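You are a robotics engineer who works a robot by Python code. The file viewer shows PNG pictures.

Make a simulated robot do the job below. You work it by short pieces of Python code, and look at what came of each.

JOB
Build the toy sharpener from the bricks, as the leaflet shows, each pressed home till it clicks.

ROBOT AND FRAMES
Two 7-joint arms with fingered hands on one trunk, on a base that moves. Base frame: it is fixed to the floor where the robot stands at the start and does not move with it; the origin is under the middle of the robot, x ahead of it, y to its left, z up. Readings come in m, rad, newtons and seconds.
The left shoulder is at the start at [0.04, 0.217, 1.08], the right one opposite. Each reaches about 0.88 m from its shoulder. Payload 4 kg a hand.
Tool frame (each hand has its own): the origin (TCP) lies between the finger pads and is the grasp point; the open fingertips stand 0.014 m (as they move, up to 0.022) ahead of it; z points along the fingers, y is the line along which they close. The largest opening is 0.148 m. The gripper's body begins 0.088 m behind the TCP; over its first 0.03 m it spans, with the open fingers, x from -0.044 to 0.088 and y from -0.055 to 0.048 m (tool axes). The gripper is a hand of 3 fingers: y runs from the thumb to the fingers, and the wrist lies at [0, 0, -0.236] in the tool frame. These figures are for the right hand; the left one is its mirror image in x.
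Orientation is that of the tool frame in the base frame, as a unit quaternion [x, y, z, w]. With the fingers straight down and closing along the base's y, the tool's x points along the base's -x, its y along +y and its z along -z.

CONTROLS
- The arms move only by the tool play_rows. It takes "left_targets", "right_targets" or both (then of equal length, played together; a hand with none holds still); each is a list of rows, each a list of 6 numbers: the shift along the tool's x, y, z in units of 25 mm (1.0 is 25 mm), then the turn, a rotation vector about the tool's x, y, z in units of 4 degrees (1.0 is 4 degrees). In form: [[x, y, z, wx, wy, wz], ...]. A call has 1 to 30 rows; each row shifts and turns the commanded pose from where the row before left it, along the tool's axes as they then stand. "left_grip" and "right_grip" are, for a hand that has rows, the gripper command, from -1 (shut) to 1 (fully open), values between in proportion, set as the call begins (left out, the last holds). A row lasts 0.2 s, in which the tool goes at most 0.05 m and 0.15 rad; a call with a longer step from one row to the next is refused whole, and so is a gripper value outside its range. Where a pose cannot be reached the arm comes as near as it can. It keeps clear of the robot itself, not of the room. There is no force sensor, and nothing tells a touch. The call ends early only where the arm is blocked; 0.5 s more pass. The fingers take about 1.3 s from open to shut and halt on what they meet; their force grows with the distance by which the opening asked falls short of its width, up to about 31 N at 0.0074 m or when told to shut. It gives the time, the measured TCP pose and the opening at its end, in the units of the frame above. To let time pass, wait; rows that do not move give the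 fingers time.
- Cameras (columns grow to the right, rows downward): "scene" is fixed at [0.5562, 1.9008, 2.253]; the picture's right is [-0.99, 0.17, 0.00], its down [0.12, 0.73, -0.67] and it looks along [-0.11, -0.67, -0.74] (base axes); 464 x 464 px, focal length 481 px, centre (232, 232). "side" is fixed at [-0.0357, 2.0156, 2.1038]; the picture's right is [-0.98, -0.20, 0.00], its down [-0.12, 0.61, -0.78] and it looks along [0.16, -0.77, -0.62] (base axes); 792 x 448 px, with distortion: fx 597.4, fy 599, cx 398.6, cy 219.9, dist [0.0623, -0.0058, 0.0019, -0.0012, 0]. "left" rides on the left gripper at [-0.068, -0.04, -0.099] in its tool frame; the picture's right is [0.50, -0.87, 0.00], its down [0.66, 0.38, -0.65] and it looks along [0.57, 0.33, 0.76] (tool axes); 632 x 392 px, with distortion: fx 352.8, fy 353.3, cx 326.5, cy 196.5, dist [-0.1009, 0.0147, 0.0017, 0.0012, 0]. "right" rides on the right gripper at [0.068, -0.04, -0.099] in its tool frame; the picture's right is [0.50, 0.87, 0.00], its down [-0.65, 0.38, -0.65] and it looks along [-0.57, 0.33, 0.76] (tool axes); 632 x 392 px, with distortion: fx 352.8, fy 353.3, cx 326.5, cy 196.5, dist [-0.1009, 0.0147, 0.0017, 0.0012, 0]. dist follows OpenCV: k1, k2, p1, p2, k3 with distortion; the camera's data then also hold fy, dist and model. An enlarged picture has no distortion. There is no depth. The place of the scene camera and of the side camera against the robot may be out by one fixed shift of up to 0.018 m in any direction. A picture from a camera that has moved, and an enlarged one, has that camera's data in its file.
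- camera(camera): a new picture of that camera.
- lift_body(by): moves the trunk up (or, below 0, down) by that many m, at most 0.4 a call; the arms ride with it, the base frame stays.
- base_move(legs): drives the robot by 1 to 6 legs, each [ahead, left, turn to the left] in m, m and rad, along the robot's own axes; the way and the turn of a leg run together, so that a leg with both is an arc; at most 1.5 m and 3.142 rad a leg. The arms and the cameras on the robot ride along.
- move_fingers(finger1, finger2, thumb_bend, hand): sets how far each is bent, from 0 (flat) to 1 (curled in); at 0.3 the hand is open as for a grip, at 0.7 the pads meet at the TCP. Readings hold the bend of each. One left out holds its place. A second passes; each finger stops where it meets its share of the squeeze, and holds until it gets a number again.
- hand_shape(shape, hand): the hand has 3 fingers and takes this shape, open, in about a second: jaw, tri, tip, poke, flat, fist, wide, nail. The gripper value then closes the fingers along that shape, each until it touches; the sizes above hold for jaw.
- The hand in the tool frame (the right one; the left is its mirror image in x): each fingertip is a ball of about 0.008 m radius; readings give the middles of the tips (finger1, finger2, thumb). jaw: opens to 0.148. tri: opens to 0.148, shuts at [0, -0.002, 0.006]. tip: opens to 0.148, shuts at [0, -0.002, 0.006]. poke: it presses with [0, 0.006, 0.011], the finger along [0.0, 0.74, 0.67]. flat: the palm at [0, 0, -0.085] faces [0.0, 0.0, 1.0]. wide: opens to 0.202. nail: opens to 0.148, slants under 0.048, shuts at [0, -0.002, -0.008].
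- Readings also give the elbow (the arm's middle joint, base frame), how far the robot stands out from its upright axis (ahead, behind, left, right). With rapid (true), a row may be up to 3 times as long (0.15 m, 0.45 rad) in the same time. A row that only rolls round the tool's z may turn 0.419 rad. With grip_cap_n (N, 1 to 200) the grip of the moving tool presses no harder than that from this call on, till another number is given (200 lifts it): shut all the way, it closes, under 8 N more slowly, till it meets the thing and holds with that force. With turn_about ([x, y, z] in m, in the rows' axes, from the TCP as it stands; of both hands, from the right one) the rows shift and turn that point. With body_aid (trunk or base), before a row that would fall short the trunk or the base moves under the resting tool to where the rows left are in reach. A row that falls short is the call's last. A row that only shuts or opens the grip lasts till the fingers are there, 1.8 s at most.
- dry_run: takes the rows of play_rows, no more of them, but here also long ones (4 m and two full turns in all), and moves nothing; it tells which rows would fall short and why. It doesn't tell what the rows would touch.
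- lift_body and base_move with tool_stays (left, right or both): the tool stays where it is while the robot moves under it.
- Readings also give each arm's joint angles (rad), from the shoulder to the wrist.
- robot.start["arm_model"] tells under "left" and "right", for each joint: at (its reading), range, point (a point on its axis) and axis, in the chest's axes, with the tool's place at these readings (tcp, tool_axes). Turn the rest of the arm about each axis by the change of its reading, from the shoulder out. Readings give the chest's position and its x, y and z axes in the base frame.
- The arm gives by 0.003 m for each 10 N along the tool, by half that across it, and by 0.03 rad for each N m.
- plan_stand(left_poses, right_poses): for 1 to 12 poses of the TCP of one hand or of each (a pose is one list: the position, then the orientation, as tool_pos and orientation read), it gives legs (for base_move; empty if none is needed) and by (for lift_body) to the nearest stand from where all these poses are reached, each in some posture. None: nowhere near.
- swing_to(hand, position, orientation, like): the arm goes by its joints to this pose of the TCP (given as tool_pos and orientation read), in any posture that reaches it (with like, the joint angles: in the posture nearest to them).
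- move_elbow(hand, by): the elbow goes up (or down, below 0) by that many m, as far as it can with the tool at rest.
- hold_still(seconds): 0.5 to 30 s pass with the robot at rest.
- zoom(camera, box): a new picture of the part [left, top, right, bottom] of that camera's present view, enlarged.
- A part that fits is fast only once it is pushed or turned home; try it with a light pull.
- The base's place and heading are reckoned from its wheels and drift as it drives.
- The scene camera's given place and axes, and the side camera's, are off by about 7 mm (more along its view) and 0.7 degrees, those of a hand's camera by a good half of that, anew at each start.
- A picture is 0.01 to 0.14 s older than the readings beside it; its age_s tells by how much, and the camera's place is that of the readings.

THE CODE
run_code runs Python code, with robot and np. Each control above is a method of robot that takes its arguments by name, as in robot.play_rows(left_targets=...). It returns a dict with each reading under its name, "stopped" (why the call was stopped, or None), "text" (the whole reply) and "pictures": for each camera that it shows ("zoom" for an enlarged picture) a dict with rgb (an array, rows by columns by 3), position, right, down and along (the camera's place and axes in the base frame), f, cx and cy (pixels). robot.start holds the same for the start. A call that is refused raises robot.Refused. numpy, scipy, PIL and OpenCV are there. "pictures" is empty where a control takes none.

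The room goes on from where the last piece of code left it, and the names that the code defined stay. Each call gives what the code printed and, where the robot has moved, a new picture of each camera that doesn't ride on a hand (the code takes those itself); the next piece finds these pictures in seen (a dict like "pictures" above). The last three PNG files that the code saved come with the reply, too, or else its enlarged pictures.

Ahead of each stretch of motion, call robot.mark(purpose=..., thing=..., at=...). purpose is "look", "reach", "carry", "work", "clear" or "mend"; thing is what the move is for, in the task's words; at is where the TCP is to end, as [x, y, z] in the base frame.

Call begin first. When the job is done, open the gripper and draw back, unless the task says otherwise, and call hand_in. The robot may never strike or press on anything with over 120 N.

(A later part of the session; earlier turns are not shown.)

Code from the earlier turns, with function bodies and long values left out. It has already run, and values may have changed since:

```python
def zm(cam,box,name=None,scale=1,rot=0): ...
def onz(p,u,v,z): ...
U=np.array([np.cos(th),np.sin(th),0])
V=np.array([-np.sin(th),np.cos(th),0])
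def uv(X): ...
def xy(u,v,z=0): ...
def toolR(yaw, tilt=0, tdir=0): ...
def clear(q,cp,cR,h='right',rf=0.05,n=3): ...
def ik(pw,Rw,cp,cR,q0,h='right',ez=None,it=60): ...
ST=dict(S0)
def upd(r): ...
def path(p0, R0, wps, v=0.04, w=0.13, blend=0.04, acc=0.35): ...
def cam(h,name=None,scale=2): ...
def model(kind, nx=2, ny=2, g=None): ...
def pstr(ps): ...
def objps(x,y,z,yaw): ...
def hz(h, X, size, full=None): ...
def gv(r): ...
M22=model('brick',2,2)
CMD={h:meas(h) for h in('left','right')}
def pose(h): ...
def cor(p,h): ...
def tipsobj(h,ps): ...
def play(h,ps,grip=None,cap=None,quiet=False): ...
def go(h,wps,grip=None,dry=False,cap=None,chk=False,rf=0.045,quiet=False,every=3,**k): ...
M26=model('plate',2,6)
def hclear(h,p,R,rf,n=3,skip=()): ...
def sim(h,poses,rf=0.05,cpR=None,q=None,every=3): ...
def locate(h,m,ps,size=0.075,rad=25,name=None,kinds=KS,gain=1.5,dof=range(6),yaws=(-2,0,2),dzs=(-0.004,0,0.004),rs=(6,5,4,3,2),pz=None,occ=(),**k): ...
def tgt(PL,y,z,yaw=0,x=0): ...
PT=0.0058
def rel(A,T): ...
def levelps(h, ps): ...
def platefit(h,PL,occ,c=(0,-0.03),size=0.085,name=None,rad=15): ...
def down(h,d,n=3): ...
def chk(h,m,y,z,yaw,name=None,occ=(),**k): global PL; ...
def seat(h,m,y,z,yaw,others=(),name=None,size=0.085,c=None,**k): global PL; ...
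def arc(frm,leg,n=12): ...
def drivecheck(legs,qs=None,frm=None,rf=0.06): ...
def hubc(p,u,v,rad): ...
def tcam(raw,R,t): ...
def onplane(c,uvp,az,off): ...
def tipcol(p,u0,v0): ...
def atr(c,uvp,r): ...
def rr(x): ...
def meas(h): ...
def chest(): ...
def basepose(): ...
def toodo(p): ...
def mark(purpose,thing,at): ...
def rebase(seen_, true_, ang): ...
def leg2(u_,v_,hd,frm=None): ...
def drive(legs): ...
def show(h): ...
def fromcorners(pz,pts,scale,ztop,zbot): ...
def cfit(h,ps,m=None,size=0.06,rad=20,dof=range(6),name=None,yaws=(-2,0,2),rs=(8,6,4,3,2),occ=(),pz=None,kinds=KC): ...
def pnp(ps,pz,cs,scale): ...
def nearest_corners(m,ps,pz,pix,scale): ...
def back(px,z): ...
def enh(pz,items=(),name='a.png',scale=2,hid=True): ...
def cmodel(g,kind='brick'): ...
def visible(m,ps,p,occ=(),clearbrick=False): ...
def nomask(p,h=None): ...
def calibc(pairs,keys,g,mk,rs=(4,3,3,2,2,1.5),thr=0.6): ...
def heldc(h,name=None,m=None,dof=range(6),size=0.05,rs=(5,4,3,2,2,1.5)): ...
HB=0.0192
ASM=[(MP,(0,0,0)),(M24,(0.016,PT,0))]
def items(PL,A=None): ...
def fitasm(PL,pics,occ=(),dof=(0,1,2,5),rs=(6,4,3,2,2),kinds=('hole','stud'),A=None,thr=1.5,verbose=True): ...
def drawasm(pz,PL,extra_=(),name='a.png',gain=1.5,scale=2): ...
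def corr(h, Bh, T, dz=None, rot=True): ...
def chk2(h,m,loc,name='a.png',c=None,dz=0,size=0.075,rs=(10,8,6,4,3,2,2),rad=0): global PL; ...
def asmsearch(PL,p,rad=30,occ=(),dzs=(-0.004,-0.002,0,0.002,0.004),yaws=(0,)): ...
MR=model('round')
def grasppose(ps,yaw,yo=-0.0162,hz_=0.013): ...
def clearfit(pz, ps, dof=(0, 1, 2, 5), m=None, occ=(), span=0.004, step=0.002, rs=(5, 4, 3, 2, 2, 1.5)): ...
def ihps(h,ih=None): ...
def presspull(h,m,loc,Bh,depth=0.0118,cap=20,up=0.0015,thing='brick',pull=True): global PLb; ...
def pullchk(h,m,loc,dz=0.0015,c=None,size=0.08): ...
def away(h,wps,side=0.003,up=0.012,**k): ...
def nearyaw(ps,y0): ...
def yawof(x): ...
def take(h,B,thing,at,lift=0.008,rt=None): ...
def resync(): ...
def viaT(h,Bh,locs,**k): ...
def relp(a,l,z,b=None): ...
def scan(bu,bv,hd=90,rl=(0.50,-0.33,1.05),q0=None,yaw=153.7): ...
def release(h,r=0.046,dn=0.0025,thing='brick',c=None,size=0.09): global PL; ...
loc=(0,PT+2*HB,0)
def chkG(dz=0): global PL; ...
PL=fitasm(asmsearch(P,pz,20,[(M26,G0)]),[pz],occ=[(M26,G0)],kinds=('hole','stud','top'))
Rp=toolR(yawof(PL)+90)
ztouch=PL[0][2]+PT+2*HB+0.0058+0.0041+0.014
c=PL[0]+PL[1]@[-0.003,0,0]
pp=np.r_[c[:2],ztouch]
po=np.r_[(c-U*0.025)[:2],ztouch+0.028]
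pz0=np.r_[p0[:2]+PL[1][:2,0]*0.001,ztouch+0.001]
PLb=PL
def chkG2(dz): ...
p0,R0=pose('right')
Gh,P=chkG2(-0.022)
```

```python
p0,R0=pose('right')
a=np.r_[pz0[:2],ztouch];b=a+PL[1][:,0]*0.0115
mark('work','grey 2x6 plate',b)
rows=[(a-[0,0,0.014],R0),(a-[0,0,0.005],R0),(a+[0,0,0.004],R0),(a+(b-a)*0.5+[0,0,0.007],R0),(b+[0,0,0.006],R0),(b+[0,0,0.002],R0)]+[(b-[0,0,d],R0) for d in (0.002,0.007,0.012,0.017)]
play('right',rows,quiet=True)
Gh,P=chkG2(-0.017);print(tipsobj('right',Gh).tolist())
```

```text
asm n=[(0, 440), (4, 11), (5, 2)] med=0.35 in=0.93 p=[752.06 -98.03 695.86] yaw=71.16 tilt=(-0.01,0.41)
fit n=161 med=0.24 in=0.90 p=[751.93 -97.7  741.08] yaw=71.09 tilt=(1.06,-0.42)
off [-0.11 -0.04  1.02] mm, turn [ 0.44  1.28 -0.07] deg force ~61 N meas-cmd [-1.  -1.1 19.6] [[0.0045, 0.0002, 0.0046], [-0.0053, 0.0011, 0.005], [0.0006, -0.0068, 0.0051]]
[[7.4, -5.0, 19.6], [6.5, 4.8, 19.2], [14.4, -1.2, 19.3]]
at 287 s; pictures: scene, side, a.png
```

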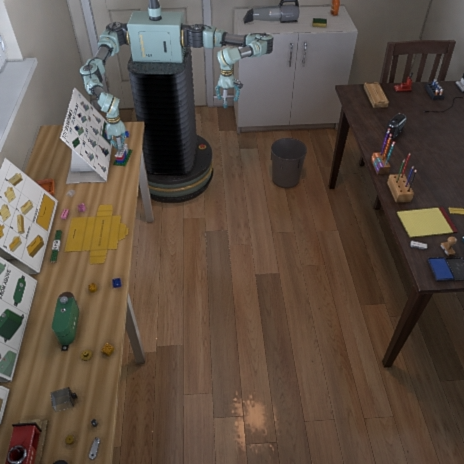

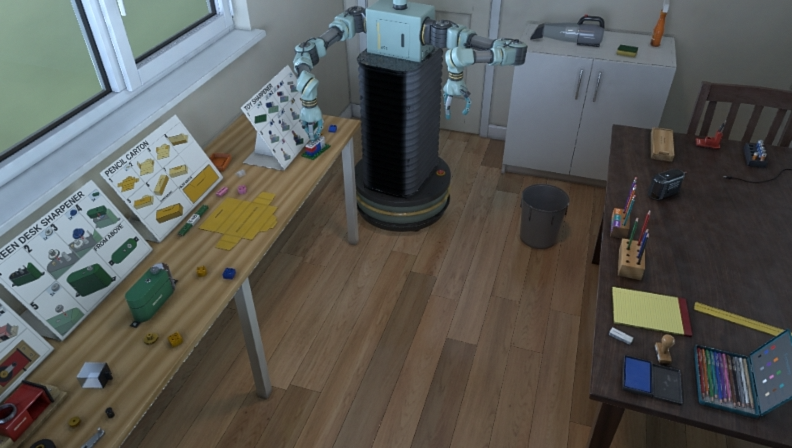

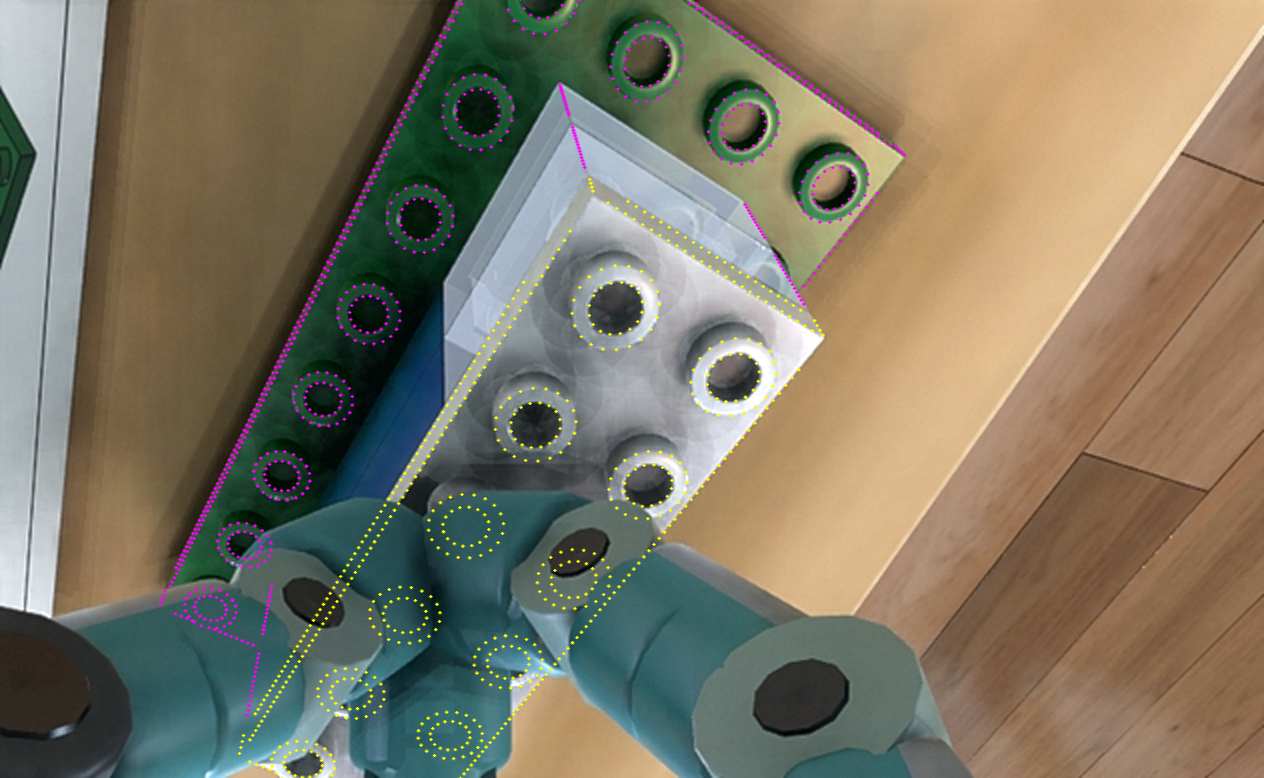

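```python
p0,R0=pose('right');e=np.r_[a[:2],ztouch+0.016]
mark('clear','grey 2x6 plate',e)
play('right',[(b-[0,0,0.009],R0),(b-[0,0,0.001],R0),(b+[0,0,0.006],R0)],quiet=True)
play('right',path(*pose('right'),[(e,R0)],v=0.005),grip=gv(0.046),quiet=True)
P=levelps('right',(np.r_[P[0][:2],0.7140],P[1]));G0=tgt(P,0,PT+2*HB+0.0005)
pz=hz('right',P[0]+P[1]@[0,-0.015,0.03],0.11)
PL=fitasm(asmsearch(P,pz,25,[(M26,G0)]),[pz],occ=[(M26,G0)],kinds=('hole','stud','top'),dof=range(6))
Gh=locate('right',M26,tgt(PL,0,PT+2*HB+0.0005),pz=pz,rad=15,dzs=(-0.002,0,0.002),kinds=['hole','stud']);print(rel(Gh,tgt(PL,*loc)))
drawasm(pz,PL,[(M26,Gh)],'a.png',1.6)
zm('scene',[108,142,136,170],'b.png',2);zm('side',[298,135,334,163],'c.png',2);
```

```text
asm n=[(0, 381)] med=0.27 in=0.91 p=[753.05 -97.37 714.16] yaw=70.94 tilt=(-1.03,0.69)
fit n=431 med=0.12 in=1.00 p=[752.66 -97.17 759.04] yaw=71.05 tilt=(0.71,-0.61)
off [ 0.5  -0.19  0.68] mm, turn [0.66 2.07 0.11] deg
at 290 s; pictures: scene, side, a.png, b.png, c.png
```

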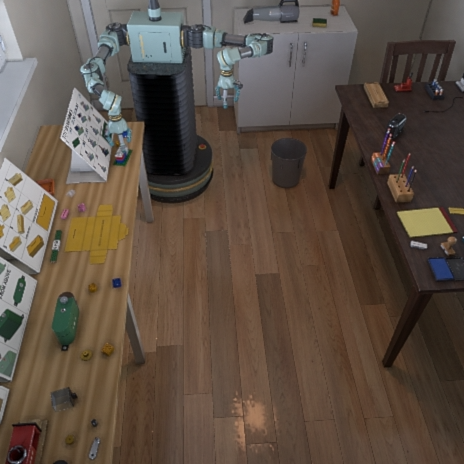

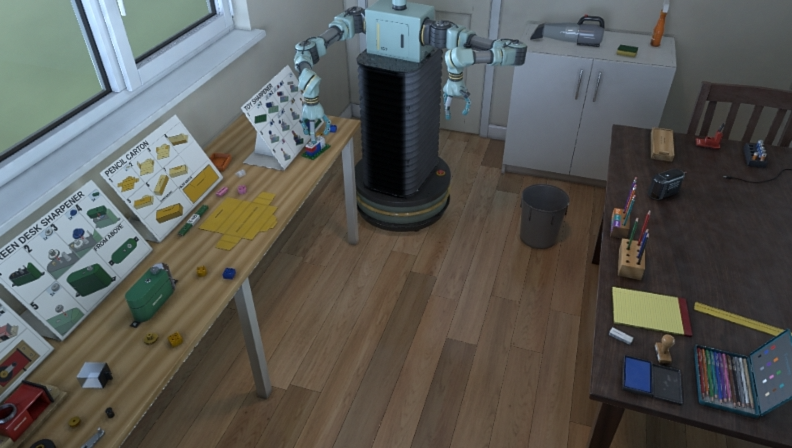

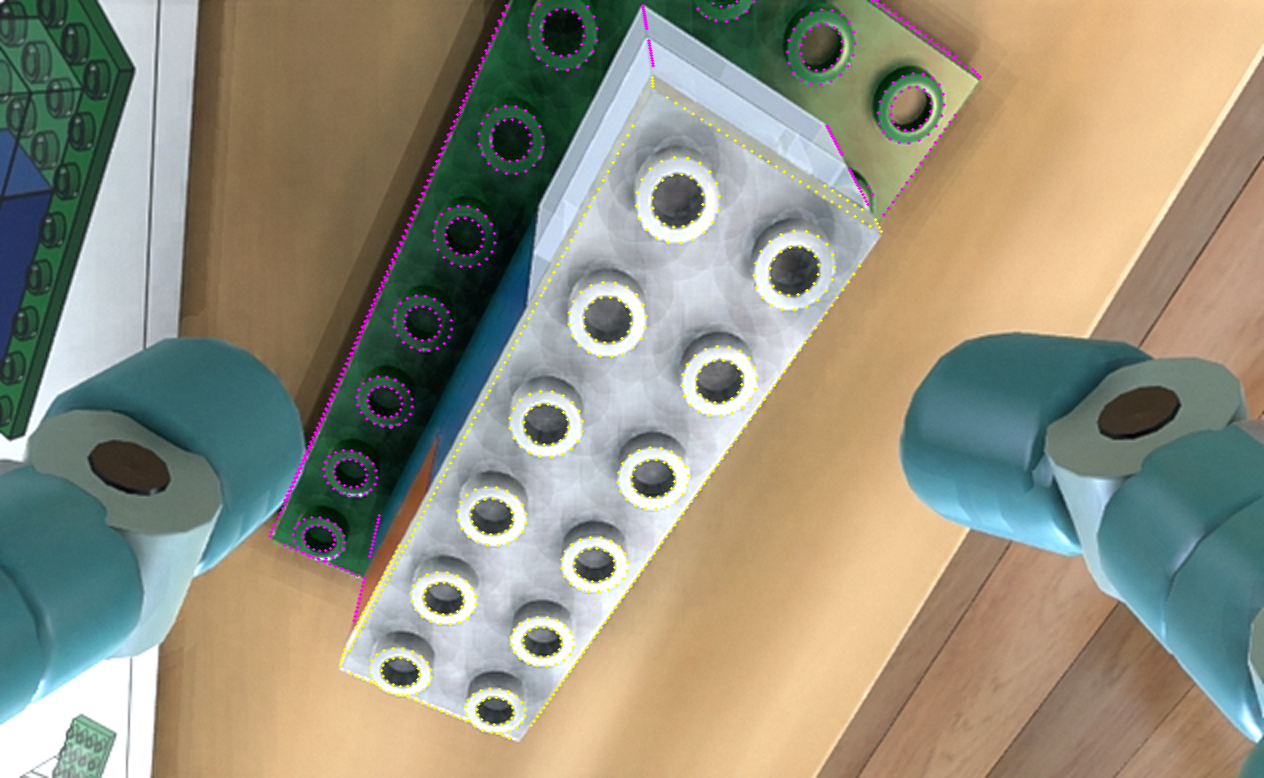

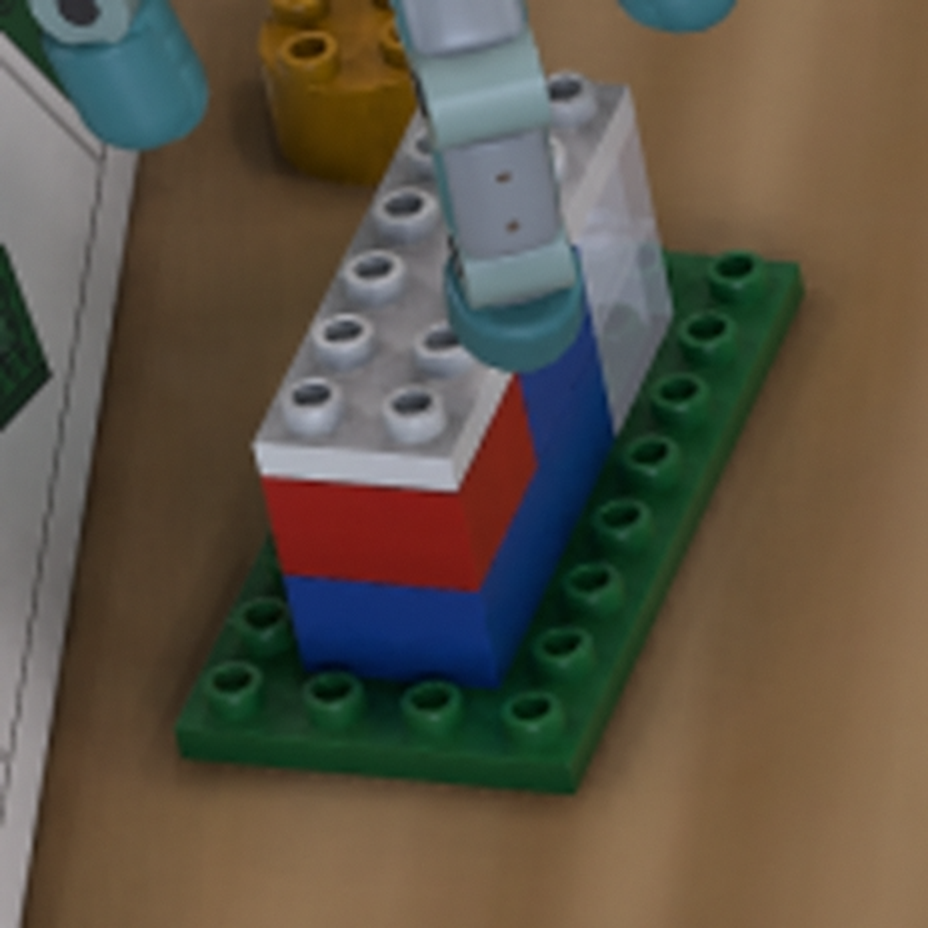

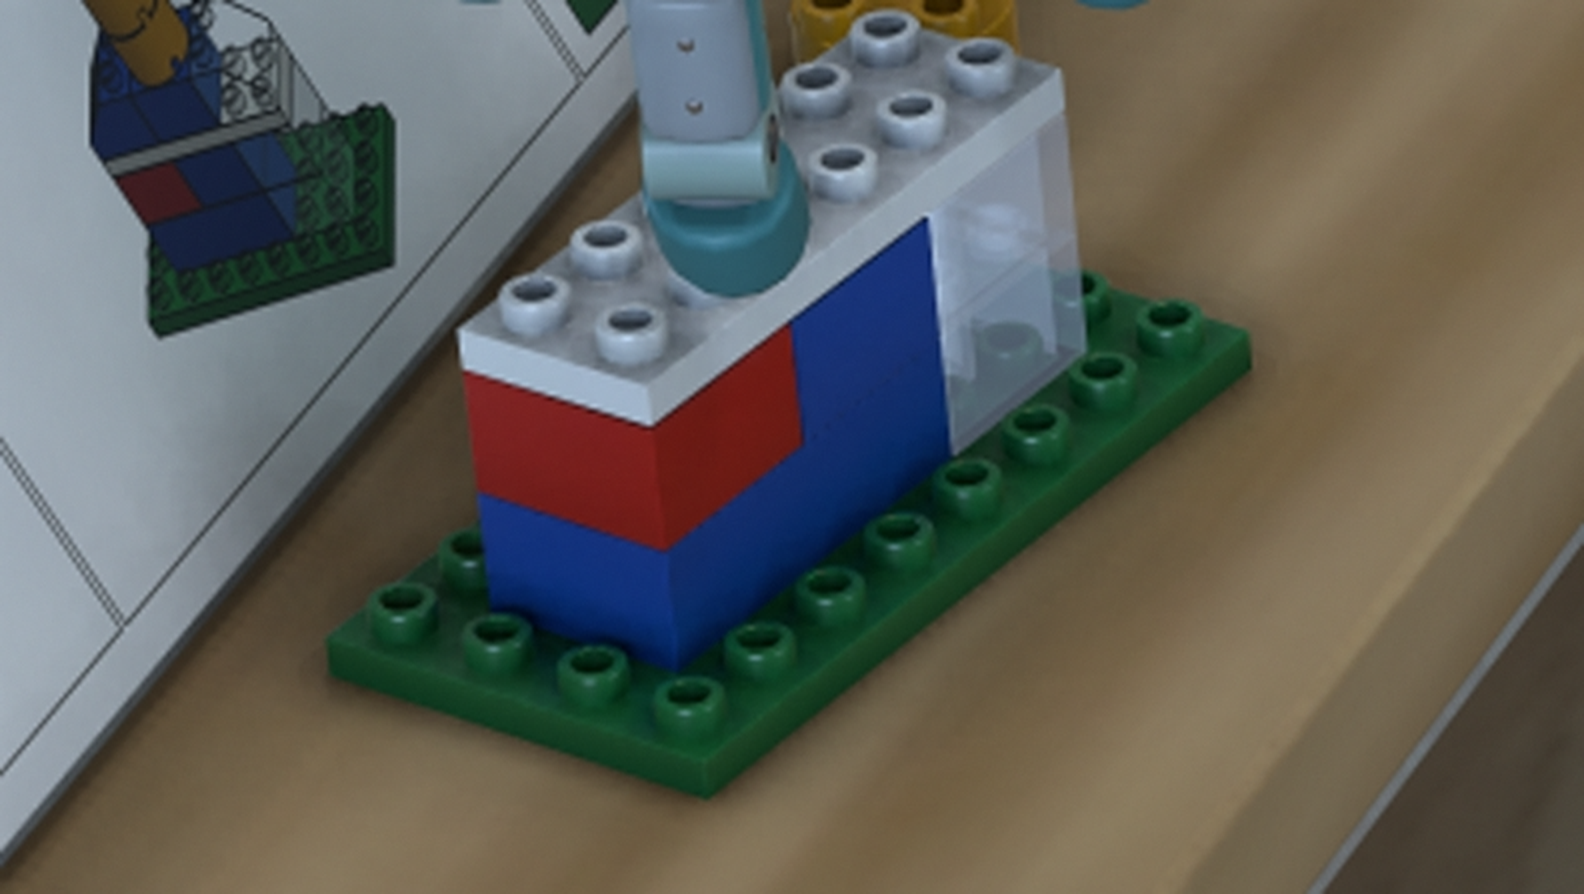

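```python
P=levelps('right',PL);print(pstr(P),rel(Gh,tgt(P,*loc)))
c=Gh[0]+Gh[1]@[0.0003,0,0];p0,R0=pose('right');a=np.r_[c[:2],ztouch+0.0006]
mark('work','grey 2x6 plate',a)
play('right',[(p0,R0)]*3+[(a+[0,0,0.012],R0),(a+[0,0,0.008],R0),(a+[0,0,0.005],R0)],grip=-1,quiet=True)
print(ST['right_fingertips'])
play('right',[(a-[0,0,d],R0) for d in (-0.001,0.004,0.010,0.016,0.022)],quiet=True)
PLb=levelps('right',(np.r_[PL[0][:2],0.7140],PL[1]))
Gh,P=chkG2(-0.022);print(tipsobj('right',Gh).tolist(),pstr(P))
zm('side',[298,135,334,163],'c.png',2);
```

```text
p=[753.05 -97.37 714.16] yaw=70.94 tilt=(-0.12,-0.22) off [-0.41  0.26  0.68] mm, turn [0.09 0.92 0.1 ] deg
[[0.0041, 0.0033, 0.0062], [-0.0049, 0.0025, 0.0058], [0.0002, -0.0061, 0.0052]]
asm n=[(0, 412)] med=0.50 in=0.84 p=[752.33 -98.11 692.71] yaw=71.12 tilt=(0.02,0.57)
fit n=161 med=0.26 in=0.92 p=[752.05 -97.61 737.74] yaw=71.25 tilt=(0.24,0.15)
off [-0.3  -0.05  0.83] mm, turn [0.33 0.34 0.13] deg force ~71 N meas-cmd [-1.1 -0.5 22.6] [[0.0049, 0.0032, 0.0064], [-0.0048, 0.0029, 0.0051], [0.0005, -0.005, 0.0042]]
[[-2.6, -4.3, 16.6], [-2.2, 5.4, 17.9], [5.7, 0.0, 18.8]] p=[752.33 -98.11 692.71] yaw=71.12 tilt=(0.02,0.57)
at 295 s; pictures: scene, side, a.png, c.png
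```

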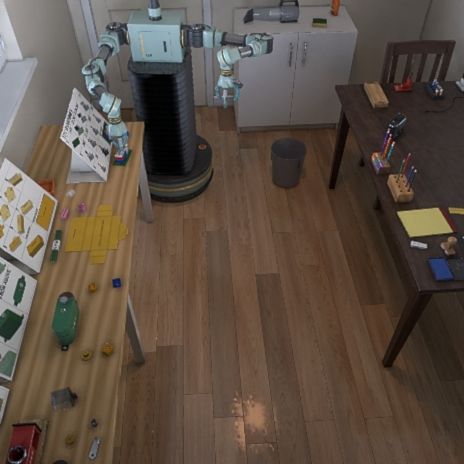

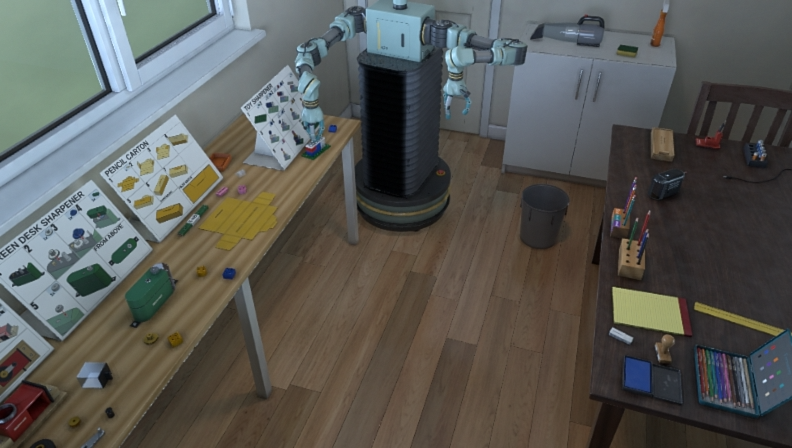

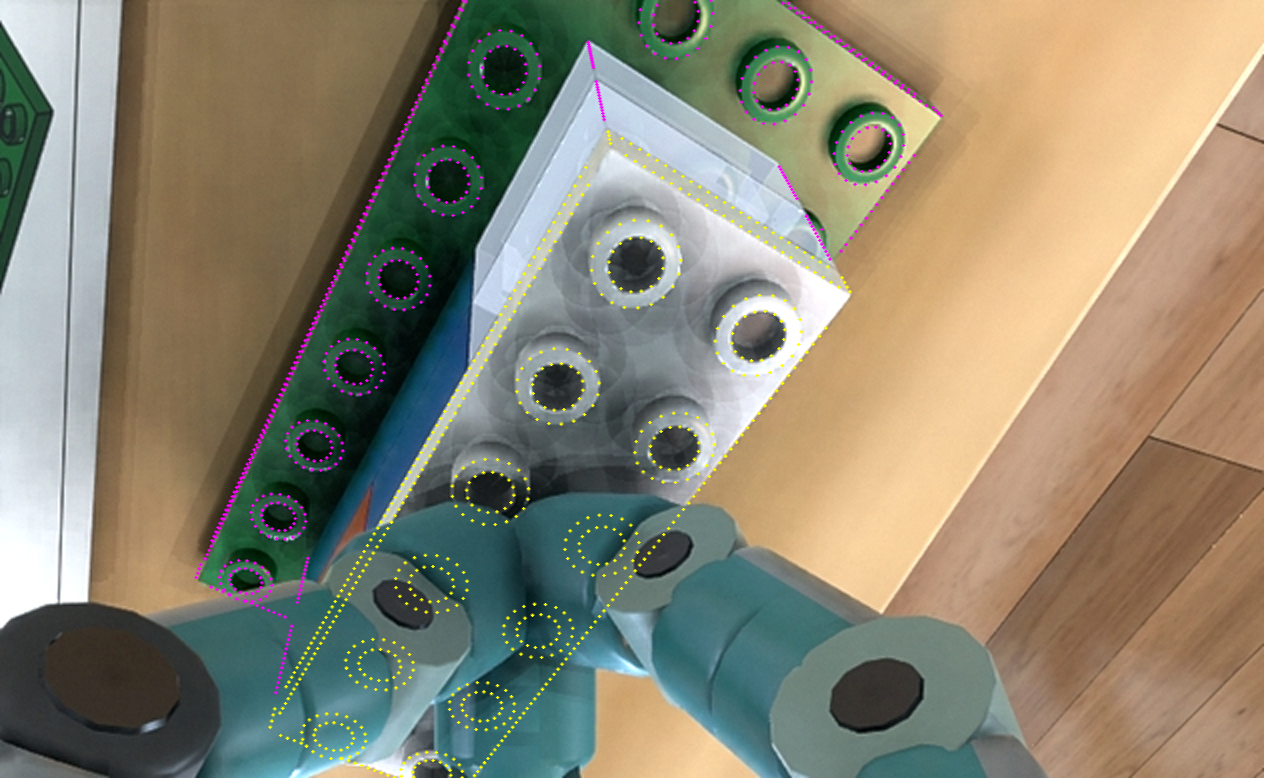

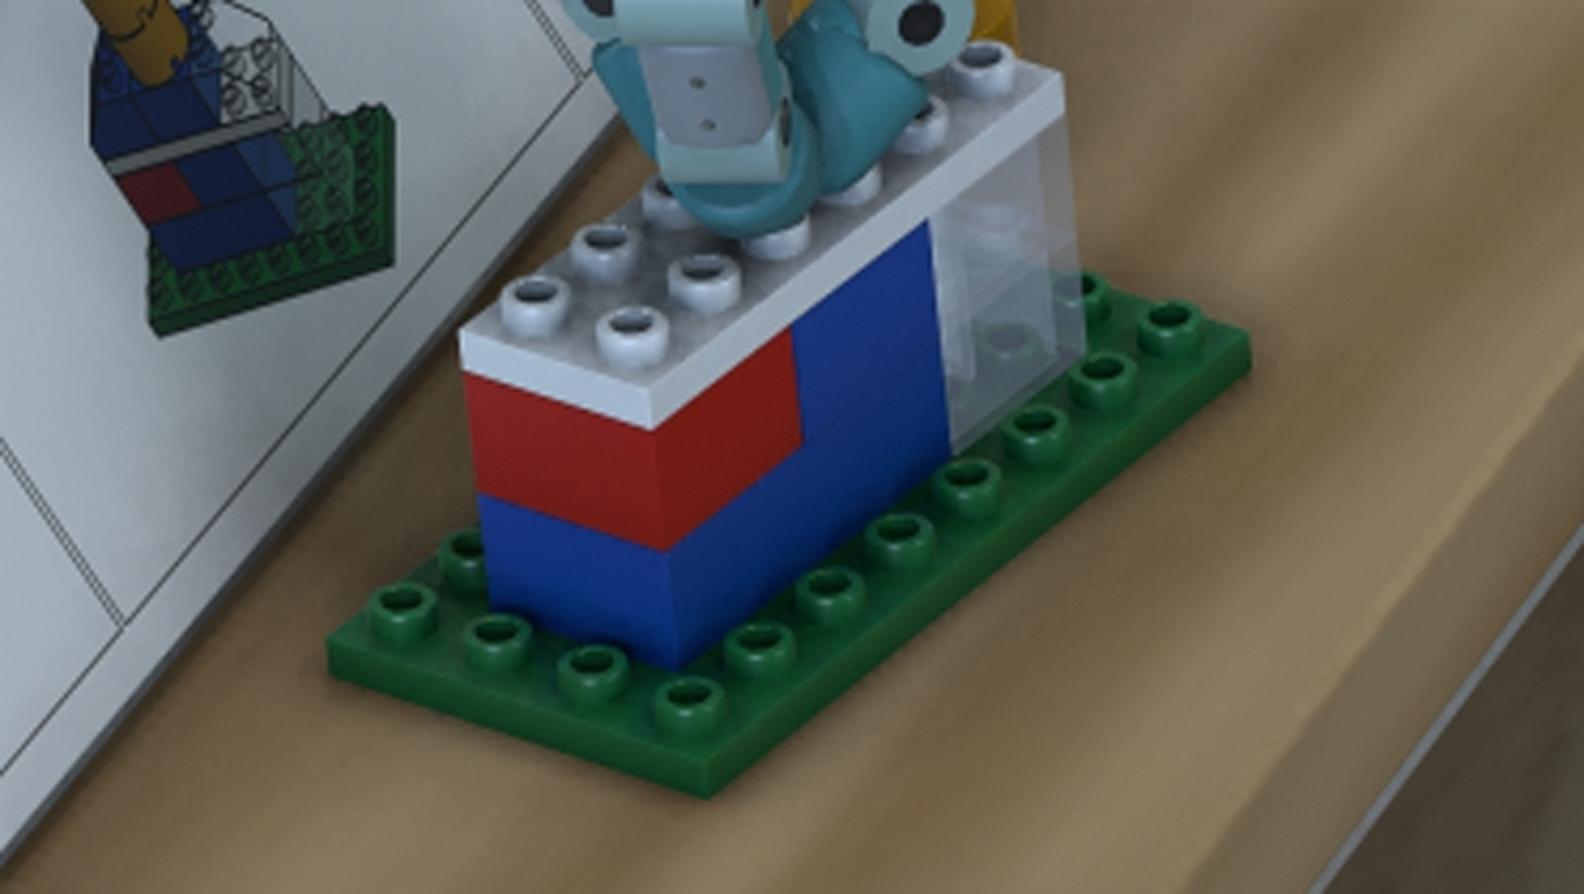

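```python
p0,R0=pose('right');e=np.r_[a[:2],ztouch+0.03]
mark('clear','grey 2x6 plate',e)
play('right',[(a-[0,0,d],R0) for d in (0.014,0.005,-0.005)],quiet=True)
play('right',path(*pose('right'),[(e,R0)],v=0.012,acc=0.6),grip=gv(0.046),quiet=True)
P=levelps('right',(np.r_[P[0][:2],0.7140],P[1]));G0=tgt(P,0,PT+2*HB+0.0005)
pz=hz('right',P[0]+P[1]@[0,-0.015,0.03],0.12)
PL=fitasm(asmsearch(P,pz,25,[(M26,G0)]),[pz],occ=[(M26,G0)],kinds=('hole','stud','top'))
Gh=locate('right',M26,tgt(PL,0,PT+2*HB+0.0005),pz=pz,rad=15,dzs=(-0.002,0,0.002),kinds=['hole','stud']);print(rel(Gh,tgt(PL,*loc)))
tpR=relp(0.40,-0.16,0.87)
p0,R0=pose('right');wps=[(p0+[0,0,0.04],R0),(tpR,toolR(195))]
q=sim('right',path(p0,R0,wps),0.046,every=3)
l1=leg2(0.33,-0.47,30);f1=arc(basepose(),l1,20)[-1];l2=leg2(0.33,-0.25,-3,frm=f1);f2=arc(f1,l2,20)[-1];l3=leg2(0.35,0.17,-3,frm=f2);print(l1,l2,l3)
drivecheck([l1,l2,l3],qs={'right':q,'left':np.array(ST['left_joint angles'])},frm=basepose())
```

```text
asm n=[(0, 387), (5, 3)] med=0.44 in=0.92 p=[753.46 -95.87 714.61] yaw=70.79 tilt=(-0.13,-0.22)
fit n=431 med=0.12 in=0.99 p=[753.08 -95.86 759.19] yaw=70.97 tilt=(-0.09,-0.35)
off [-0.32  0.08  0.38] mm, turn [0.11 0.07 0.17] deg
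0 [ 0.759 -0.017  0.825] [ 1.5   0.22 -1.45  0.89 -2.33  1.96  1.69] 0.0 [ 0.87 -0.27  1.05] [(0.057, 'leaf', 'elbow'), (0.096, 'table', 'Ttip'), (0.099, 'rib', 'elbow')]
3 [ 0.762 -0.096  0.858] [ 1.53  0.44 -1.45  1.43 -2.31  2.06  1.76] 0.0 [ 0.95 -0.3   1.07] [(0.03, 'leaf', 'elbow'), (0.103, 'rib', 'Tdist'), (0.129, 'table', 'Ttip')]
6 [ 0.768 -0.214  0.867] [ 1.52  0.65 -1.42  1.98 -2.27  2.1   1.78] 0.0 [ 1.01 -0.34  1.07] [(0.055, 'leaf', 'elbow'), (0.08, 'rib', 'Ttip'), (0.116, 'sill', 'elbow')]
8 [ 0.769 -0.256  0.87 ] [ 1.52  0.7  -1.4   2.14 -2.25  2.11  1.79] 0.0 [ 1.03 -0.36  1.07] [(0.068, 'leaf', 'elbow'), (0.098, 'rib', 'Tdist'), (0.102, 'sill', 'elbow')]
worst (0.03, 'leaf', 'elbow', 3)
[0.007675066101644398, 0.28930304186504163, -0.9152143944814742] [0.052074779706668295, 0.21690706793969447, -0.5759586531581288] [-0.002008510926944976, 0.4204711237217798, 0.0]
end [0.35 0.17 0.  ] -3.0 base centre to bench >= 0.318 arms (0.058, 'leaf', 'Ttip', 'right')
at 297 s; pictures: scene, side, 730_zoom.png
```

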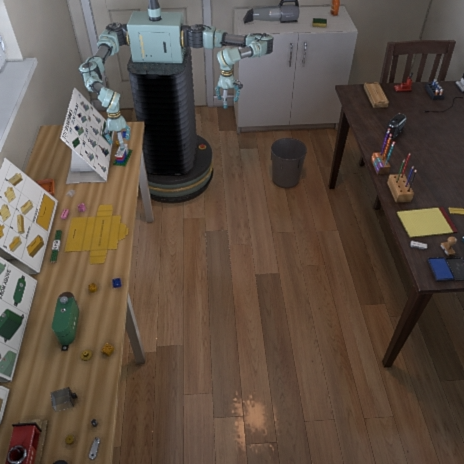

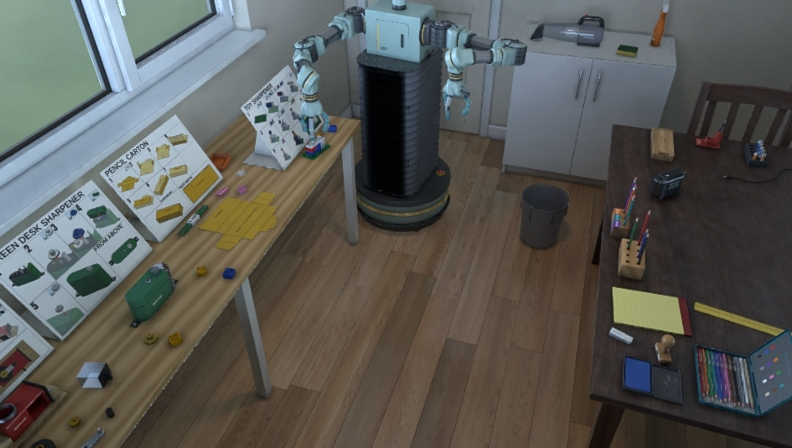

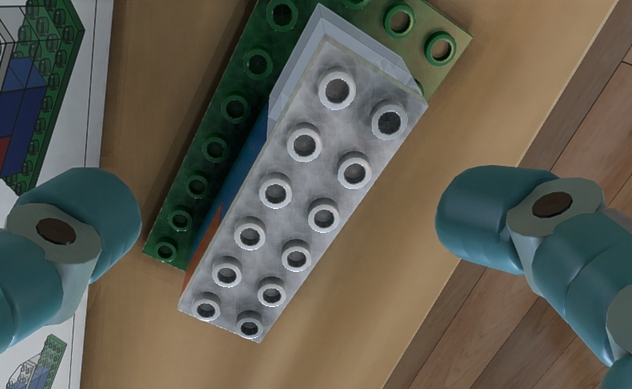

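```python
ASM.append((M26,(0,PT+2*HB+0.0004,0)));L3=PT+2*HB+0.0063
tpR=relp(0.40,-0.16,0.90)
p0,R0=pose('right');wps=[(p0+[0,0,0.075]-U*0.015,R0),(tpR,toolR(195))]
mark('clear','grey 2x6 plate',tpR)
go('right',wps,chk=True,rf=0.046,every=100)
drivecheck([l1,l2,l3],frm=basepose())
mark('reach','blue 2x2 brick',xy(0.70,0.55,0.87))
drive([l1,l2,l3]);resync();show('left');show('right')
p=cor(cam('right'),'right');drawasm(p,PL,[],'a.png',1.2)
BA=objps(0.798,0.703,0.7146,4)
p2=cor(cam('left'),'left');enh(p2,[(M22,BA)],'b.png',2)
```

```text
0 [ 0.756 -0.015  0.826] [ 1.5   0.21 -1.45  0.88 -2.33  1.96  1.69] 0.0 [ 0.87 -0.27  1.05] [(0.059, 'leaf', 'elbow'), (0.097, 'table', 'Ttip'), (0.101, 'rib', 'elbow')]
9 [ 0.769 -0.256  0.9  ] [ 1.58  0.69 -1.37  2.13 -2.21  2.16  1.76] 0.0 [ 1.03 -0.35  1.09] [(0.08, 'leaf', 'elbow'), (0.108, 'sill', 'elbow'), (0.11, 'rib', 'Tdist')]
worst (0.05, 'leaf', 'elbow', 4)
right uv [ 0.771 -0.257  0.903] yaw 194.9 meas-cmd [ 1.7 -1.7  3.4] [-0.41  0.04 -0.11] w 0.0761 q [ 1.57  0.7  -1.35  2.14 -2.22  2.18  1.76] elb [ 1.02 -0.35  1.09] t 300.6
end [0.35 0.17 0.  ] -3.0 base centre to bench >= 0.318 arms (0.076, 'leaf', 'Ttip', 'right')
base [0.326 0.179 0.   ] -0.1 [] t 307.3
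left uv [0.66  0.57  0.871] yaw 167.0 meas-cmd [0.  0.  0.9] [ 0.34  0.12 -0.  ] w 0.0759 q [ 1.56  1.44 -1.44  2.26 -2.19  2.04  0.03] elb [0.45 0.75 1.08] t 307.3
right uv [0.726 0.014 0.902] yaw 112.2 meas-cmd [0.  0.  1.6] [0.19 0.27 0.  ] w 0.0759 q [ 1.57  0.7  -1.35  2.15 -2.22  2.18  1.76] elb [ 0.66 -0.25  1.09] t 307.3
at 307 s; pictures: scene, side, a.png, b.png
```

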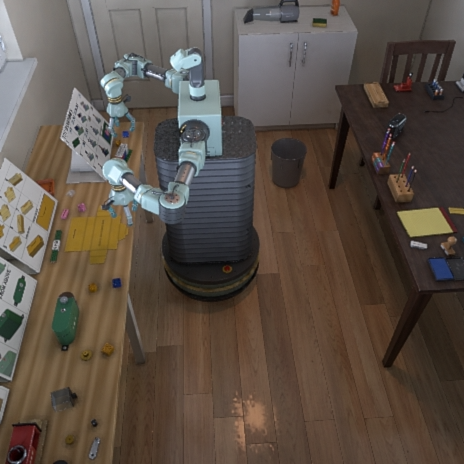

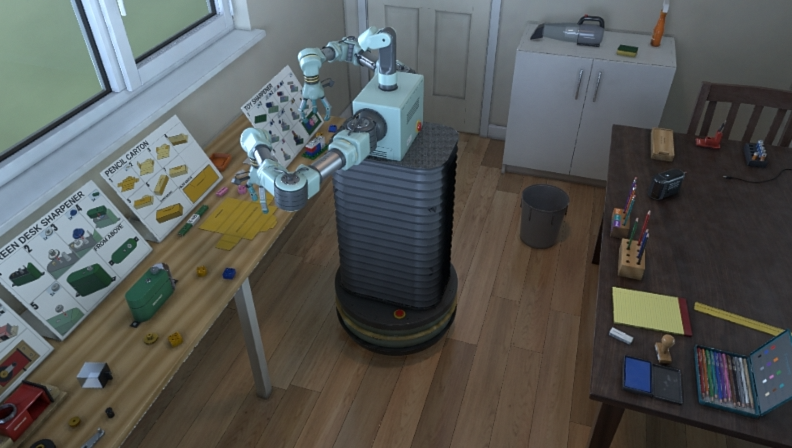

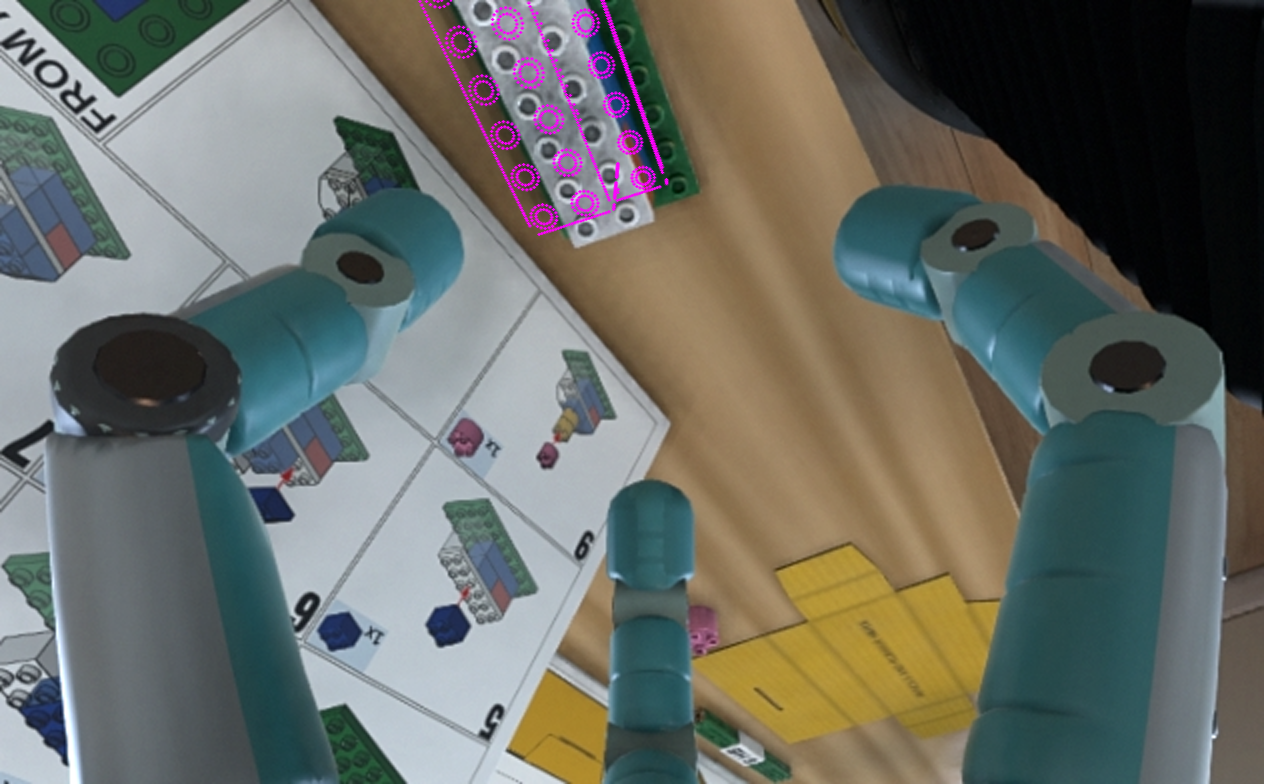

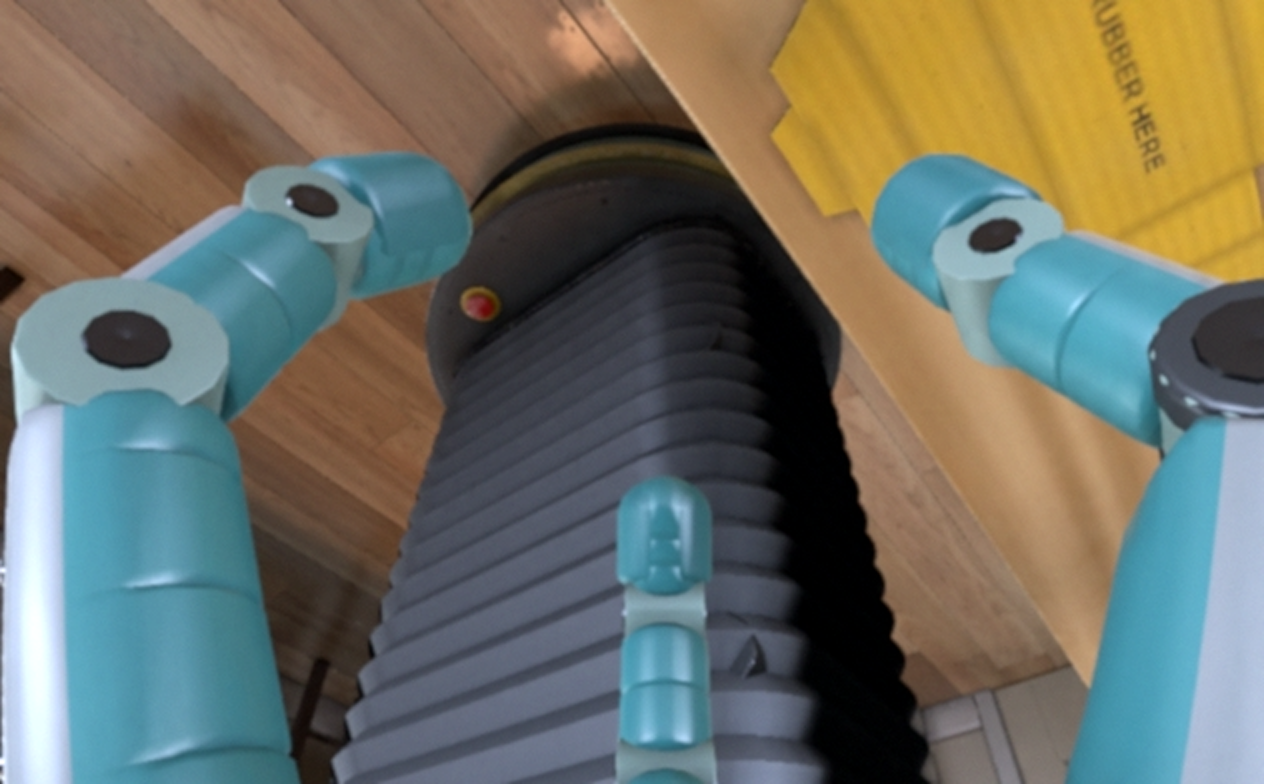

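```python
X=onz(p,586/2,229/2,0.7145+L3+0.004);X0=PL[0]+PL[1]@[0.008,0.040,L3+0.004];print(X-X0)
P=levelps('right',(np.r_[(PL[0]+X-X0)[:2],0.7145],PL[1]))
pz=hz('right',P[0]+P[1]@[0,0.02,0.04],0.12)
P=fitasm(asmsearch(P,pz,10,yaws=(-2,0,2)),[pz],rs=(6,4,3,2,2));drawasm(pz,P,[],'a.png')
print('leaflet corner',uv(onz(p,670/2,423/2,0.7146)),'leaflet edge',uv(onz(p,312/2,2/2,0.7146)),'bench edge',uv(onz(p,797/2,2/2,0.7146)),uv(onz(p,1020/2,510/2,0.7146)),'pink',onz(p,703/2,632/2,0.725))
print('left: bench edge',uv(onz(p2,608/2,2/2,0.7146)),uv(onz(p2,1088/2,685/2,0.7146)))
```

```text
[-0.0085  0.0133 -0.0003]
asm n=[(0, 193), (6, 405)] med=0.15 in=0.99 p=[746.08 -83.36 714.25] yaw=72.10 tilt=(-0.27,0.18)
leaflet corner [0.8153 0.1798 0.7146] leaflet edge [ 0.8183 -0.0788  0.7146] bench edge [0.6647 0.02   0.7146] [0.6617 0.3679 0.7146] pink [0.9339 0.2691 0.725 ]
left: bench edge [0.6609 0.5997 0.7146] [0.6675 0.0001 0.7146]
at 307 s; pictures: a.png
```

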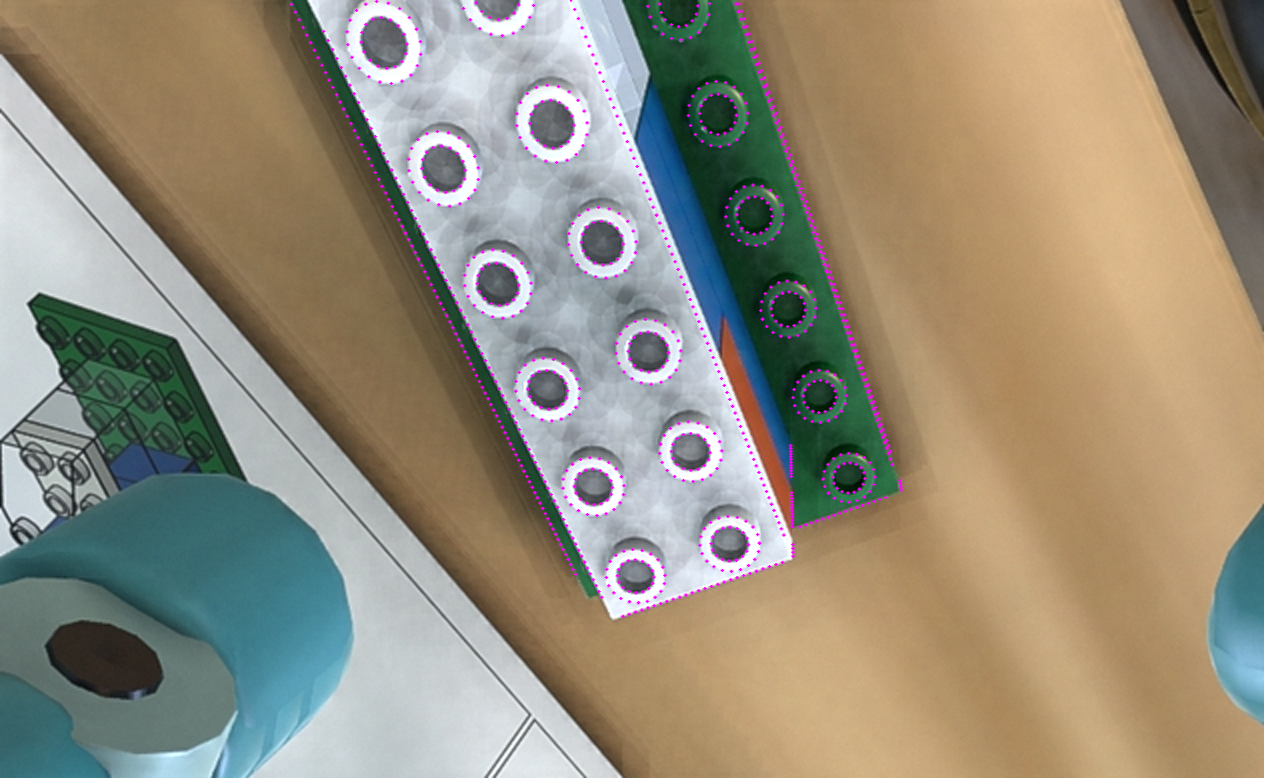

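```python
f=rebase(P[0],P[0]+[0.009,-0.018,0],np.radians(-0.6));PL=f(P);print(pstr(PL),uv(np.r_[basepose()[:2],0]),np.degrees(basepose()[2])+6.2)
MS=model('slope');BS=objps(0.734,-0.283,0.7146,269)
g,gR=grasppose(BS,179,hz_=0.010)
hovS=g+[0,0,0.06]-U*0.012-V*0.02
mark('reach','blue slope brick',hovS)
p0,R0=pose('right')
go('right',[(xy(0.73,-0.17,0.86),toolR(165)),(hovS,gR)],chk=True,rf=0.046,every=100,blend=0.05)
p=cor(cam('right'),'right');enh(p,[(MS,BS),(MR,objps(0.771,-0.2035,0.7146,6))],'a.png',2)
ql=np.array(ST['left_joint angles'])
for nm,X,yw in (('blueA',[0.798,0.703],184),('yellowB',[0.890,0.712],212),('yellowB',[0.890,0.712],122),('clearslope',[1.003,0.137],238),('clearslope',[1.003,0.137],58),('pink',[0.947,0.248],197)):
    pp=np.r_[X,0.731]+toolR(yw)[:,1]*0.015;q,e,el=ik(pp,toolR(yw),*chest(),ql,'left',it=200);print(nm,yw,q.round(2),round(e,4),clear(q,*chest(),'left',(0.0085,0.044),3))
```

```text
p=[ 755.08 -101.36  714.25] yaw=71.50 tilt=(-0.27,0.18) [0.3385 0.1663 0.    ] -0.6680003454288448
0 [ 0.737 -0.01   0.898] [ 1.56  0.72 -1.37  2.14 -2.22  2.16  1.7 ] 0.0 [ 0.66 -0.28  1.08] [(0.136, 'leaf', 'Ttip'), (0.143, 'rib', 'Fdist'), (0.169, 'table', 'Ttip')]
11 [ 0.732 -0.224  0.791] [ 1.51  1.25 -1.67  2.02 -2.19  1.72  0.14] 0.0 [ 0.51 -0.39  1.07] [(0.062, 'table', 'Ttip'), (0.067, 'leaf', 'Ttip'), (0.079, 'rib', 'Ttip')]
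worst (0.067, 'leaf', 'Ttip', 11)
right uv [ 0.731 -0.223  0.794] yaw 178.7 meas-cmd [-1.1  0.6  3.4] [ 0.18  0.48 -0.34] w 0.0759 q [ 1.5   1.26 -1.65  2.03 -2.19  1.74  0.14] elb [ 0.51 -0.39  1.07] t 310.8
blueA 184 [ 1.31  1.49 -1.67  1.44 -1.96  1.44 -0.28] 0.0 [(0.002, 'table', 'Ftip'), (0.075, 'green', 'Tknuck'), (0.262, 'leaf2', 'Tknuck')]
yellowB 212 [ 1.28  1.2  -1.55  0.98 -1.98  1.57 -0.01] 0.0 [(-0.014, 'green', 'Tknuck'), (0.002, 'table', 'Ttip'), (0.184, 'leaf2', 'Tknuck')]
yellowB 122 [ 1.33  1.16 -1.62  0.83 -1.91  1.55 -1.69] 0.0 [(-0.005, 'green', 'cam'), (0.002, 'table', 'Ftip'), (0.168, 'leaf2', 'cam')]
clearslope 238 [ 1.31  0.07 -1.35  0.72 -2.46  1.82  1.19] 0.0 [(0.002, 'table', 'Ttip'), (0.016, 'leaf', 'fore'), (0.033, 'leaf2', 'Ttip')]
clearslope 58 [ 1.43  0.09 -1.72  0.63 -2.01  1.62 -1.95] 0.0 [(0.002, 'table', 'Ftip'), (0.027, 'leaf2', 'Fknuck'), (0.045, 'leaf', 'fore')]
pink 197 [ 1.3   0.54 -1.46  1.4  -2.36  1.81  0.71] 0.0 [(0.002, 'table', 'Ttip'), (0.079, 'leaf2', 'Tdist'), (0.123, 'leaf', 'Froot')]
at 311 s; pictures: scene, side, a.png
```

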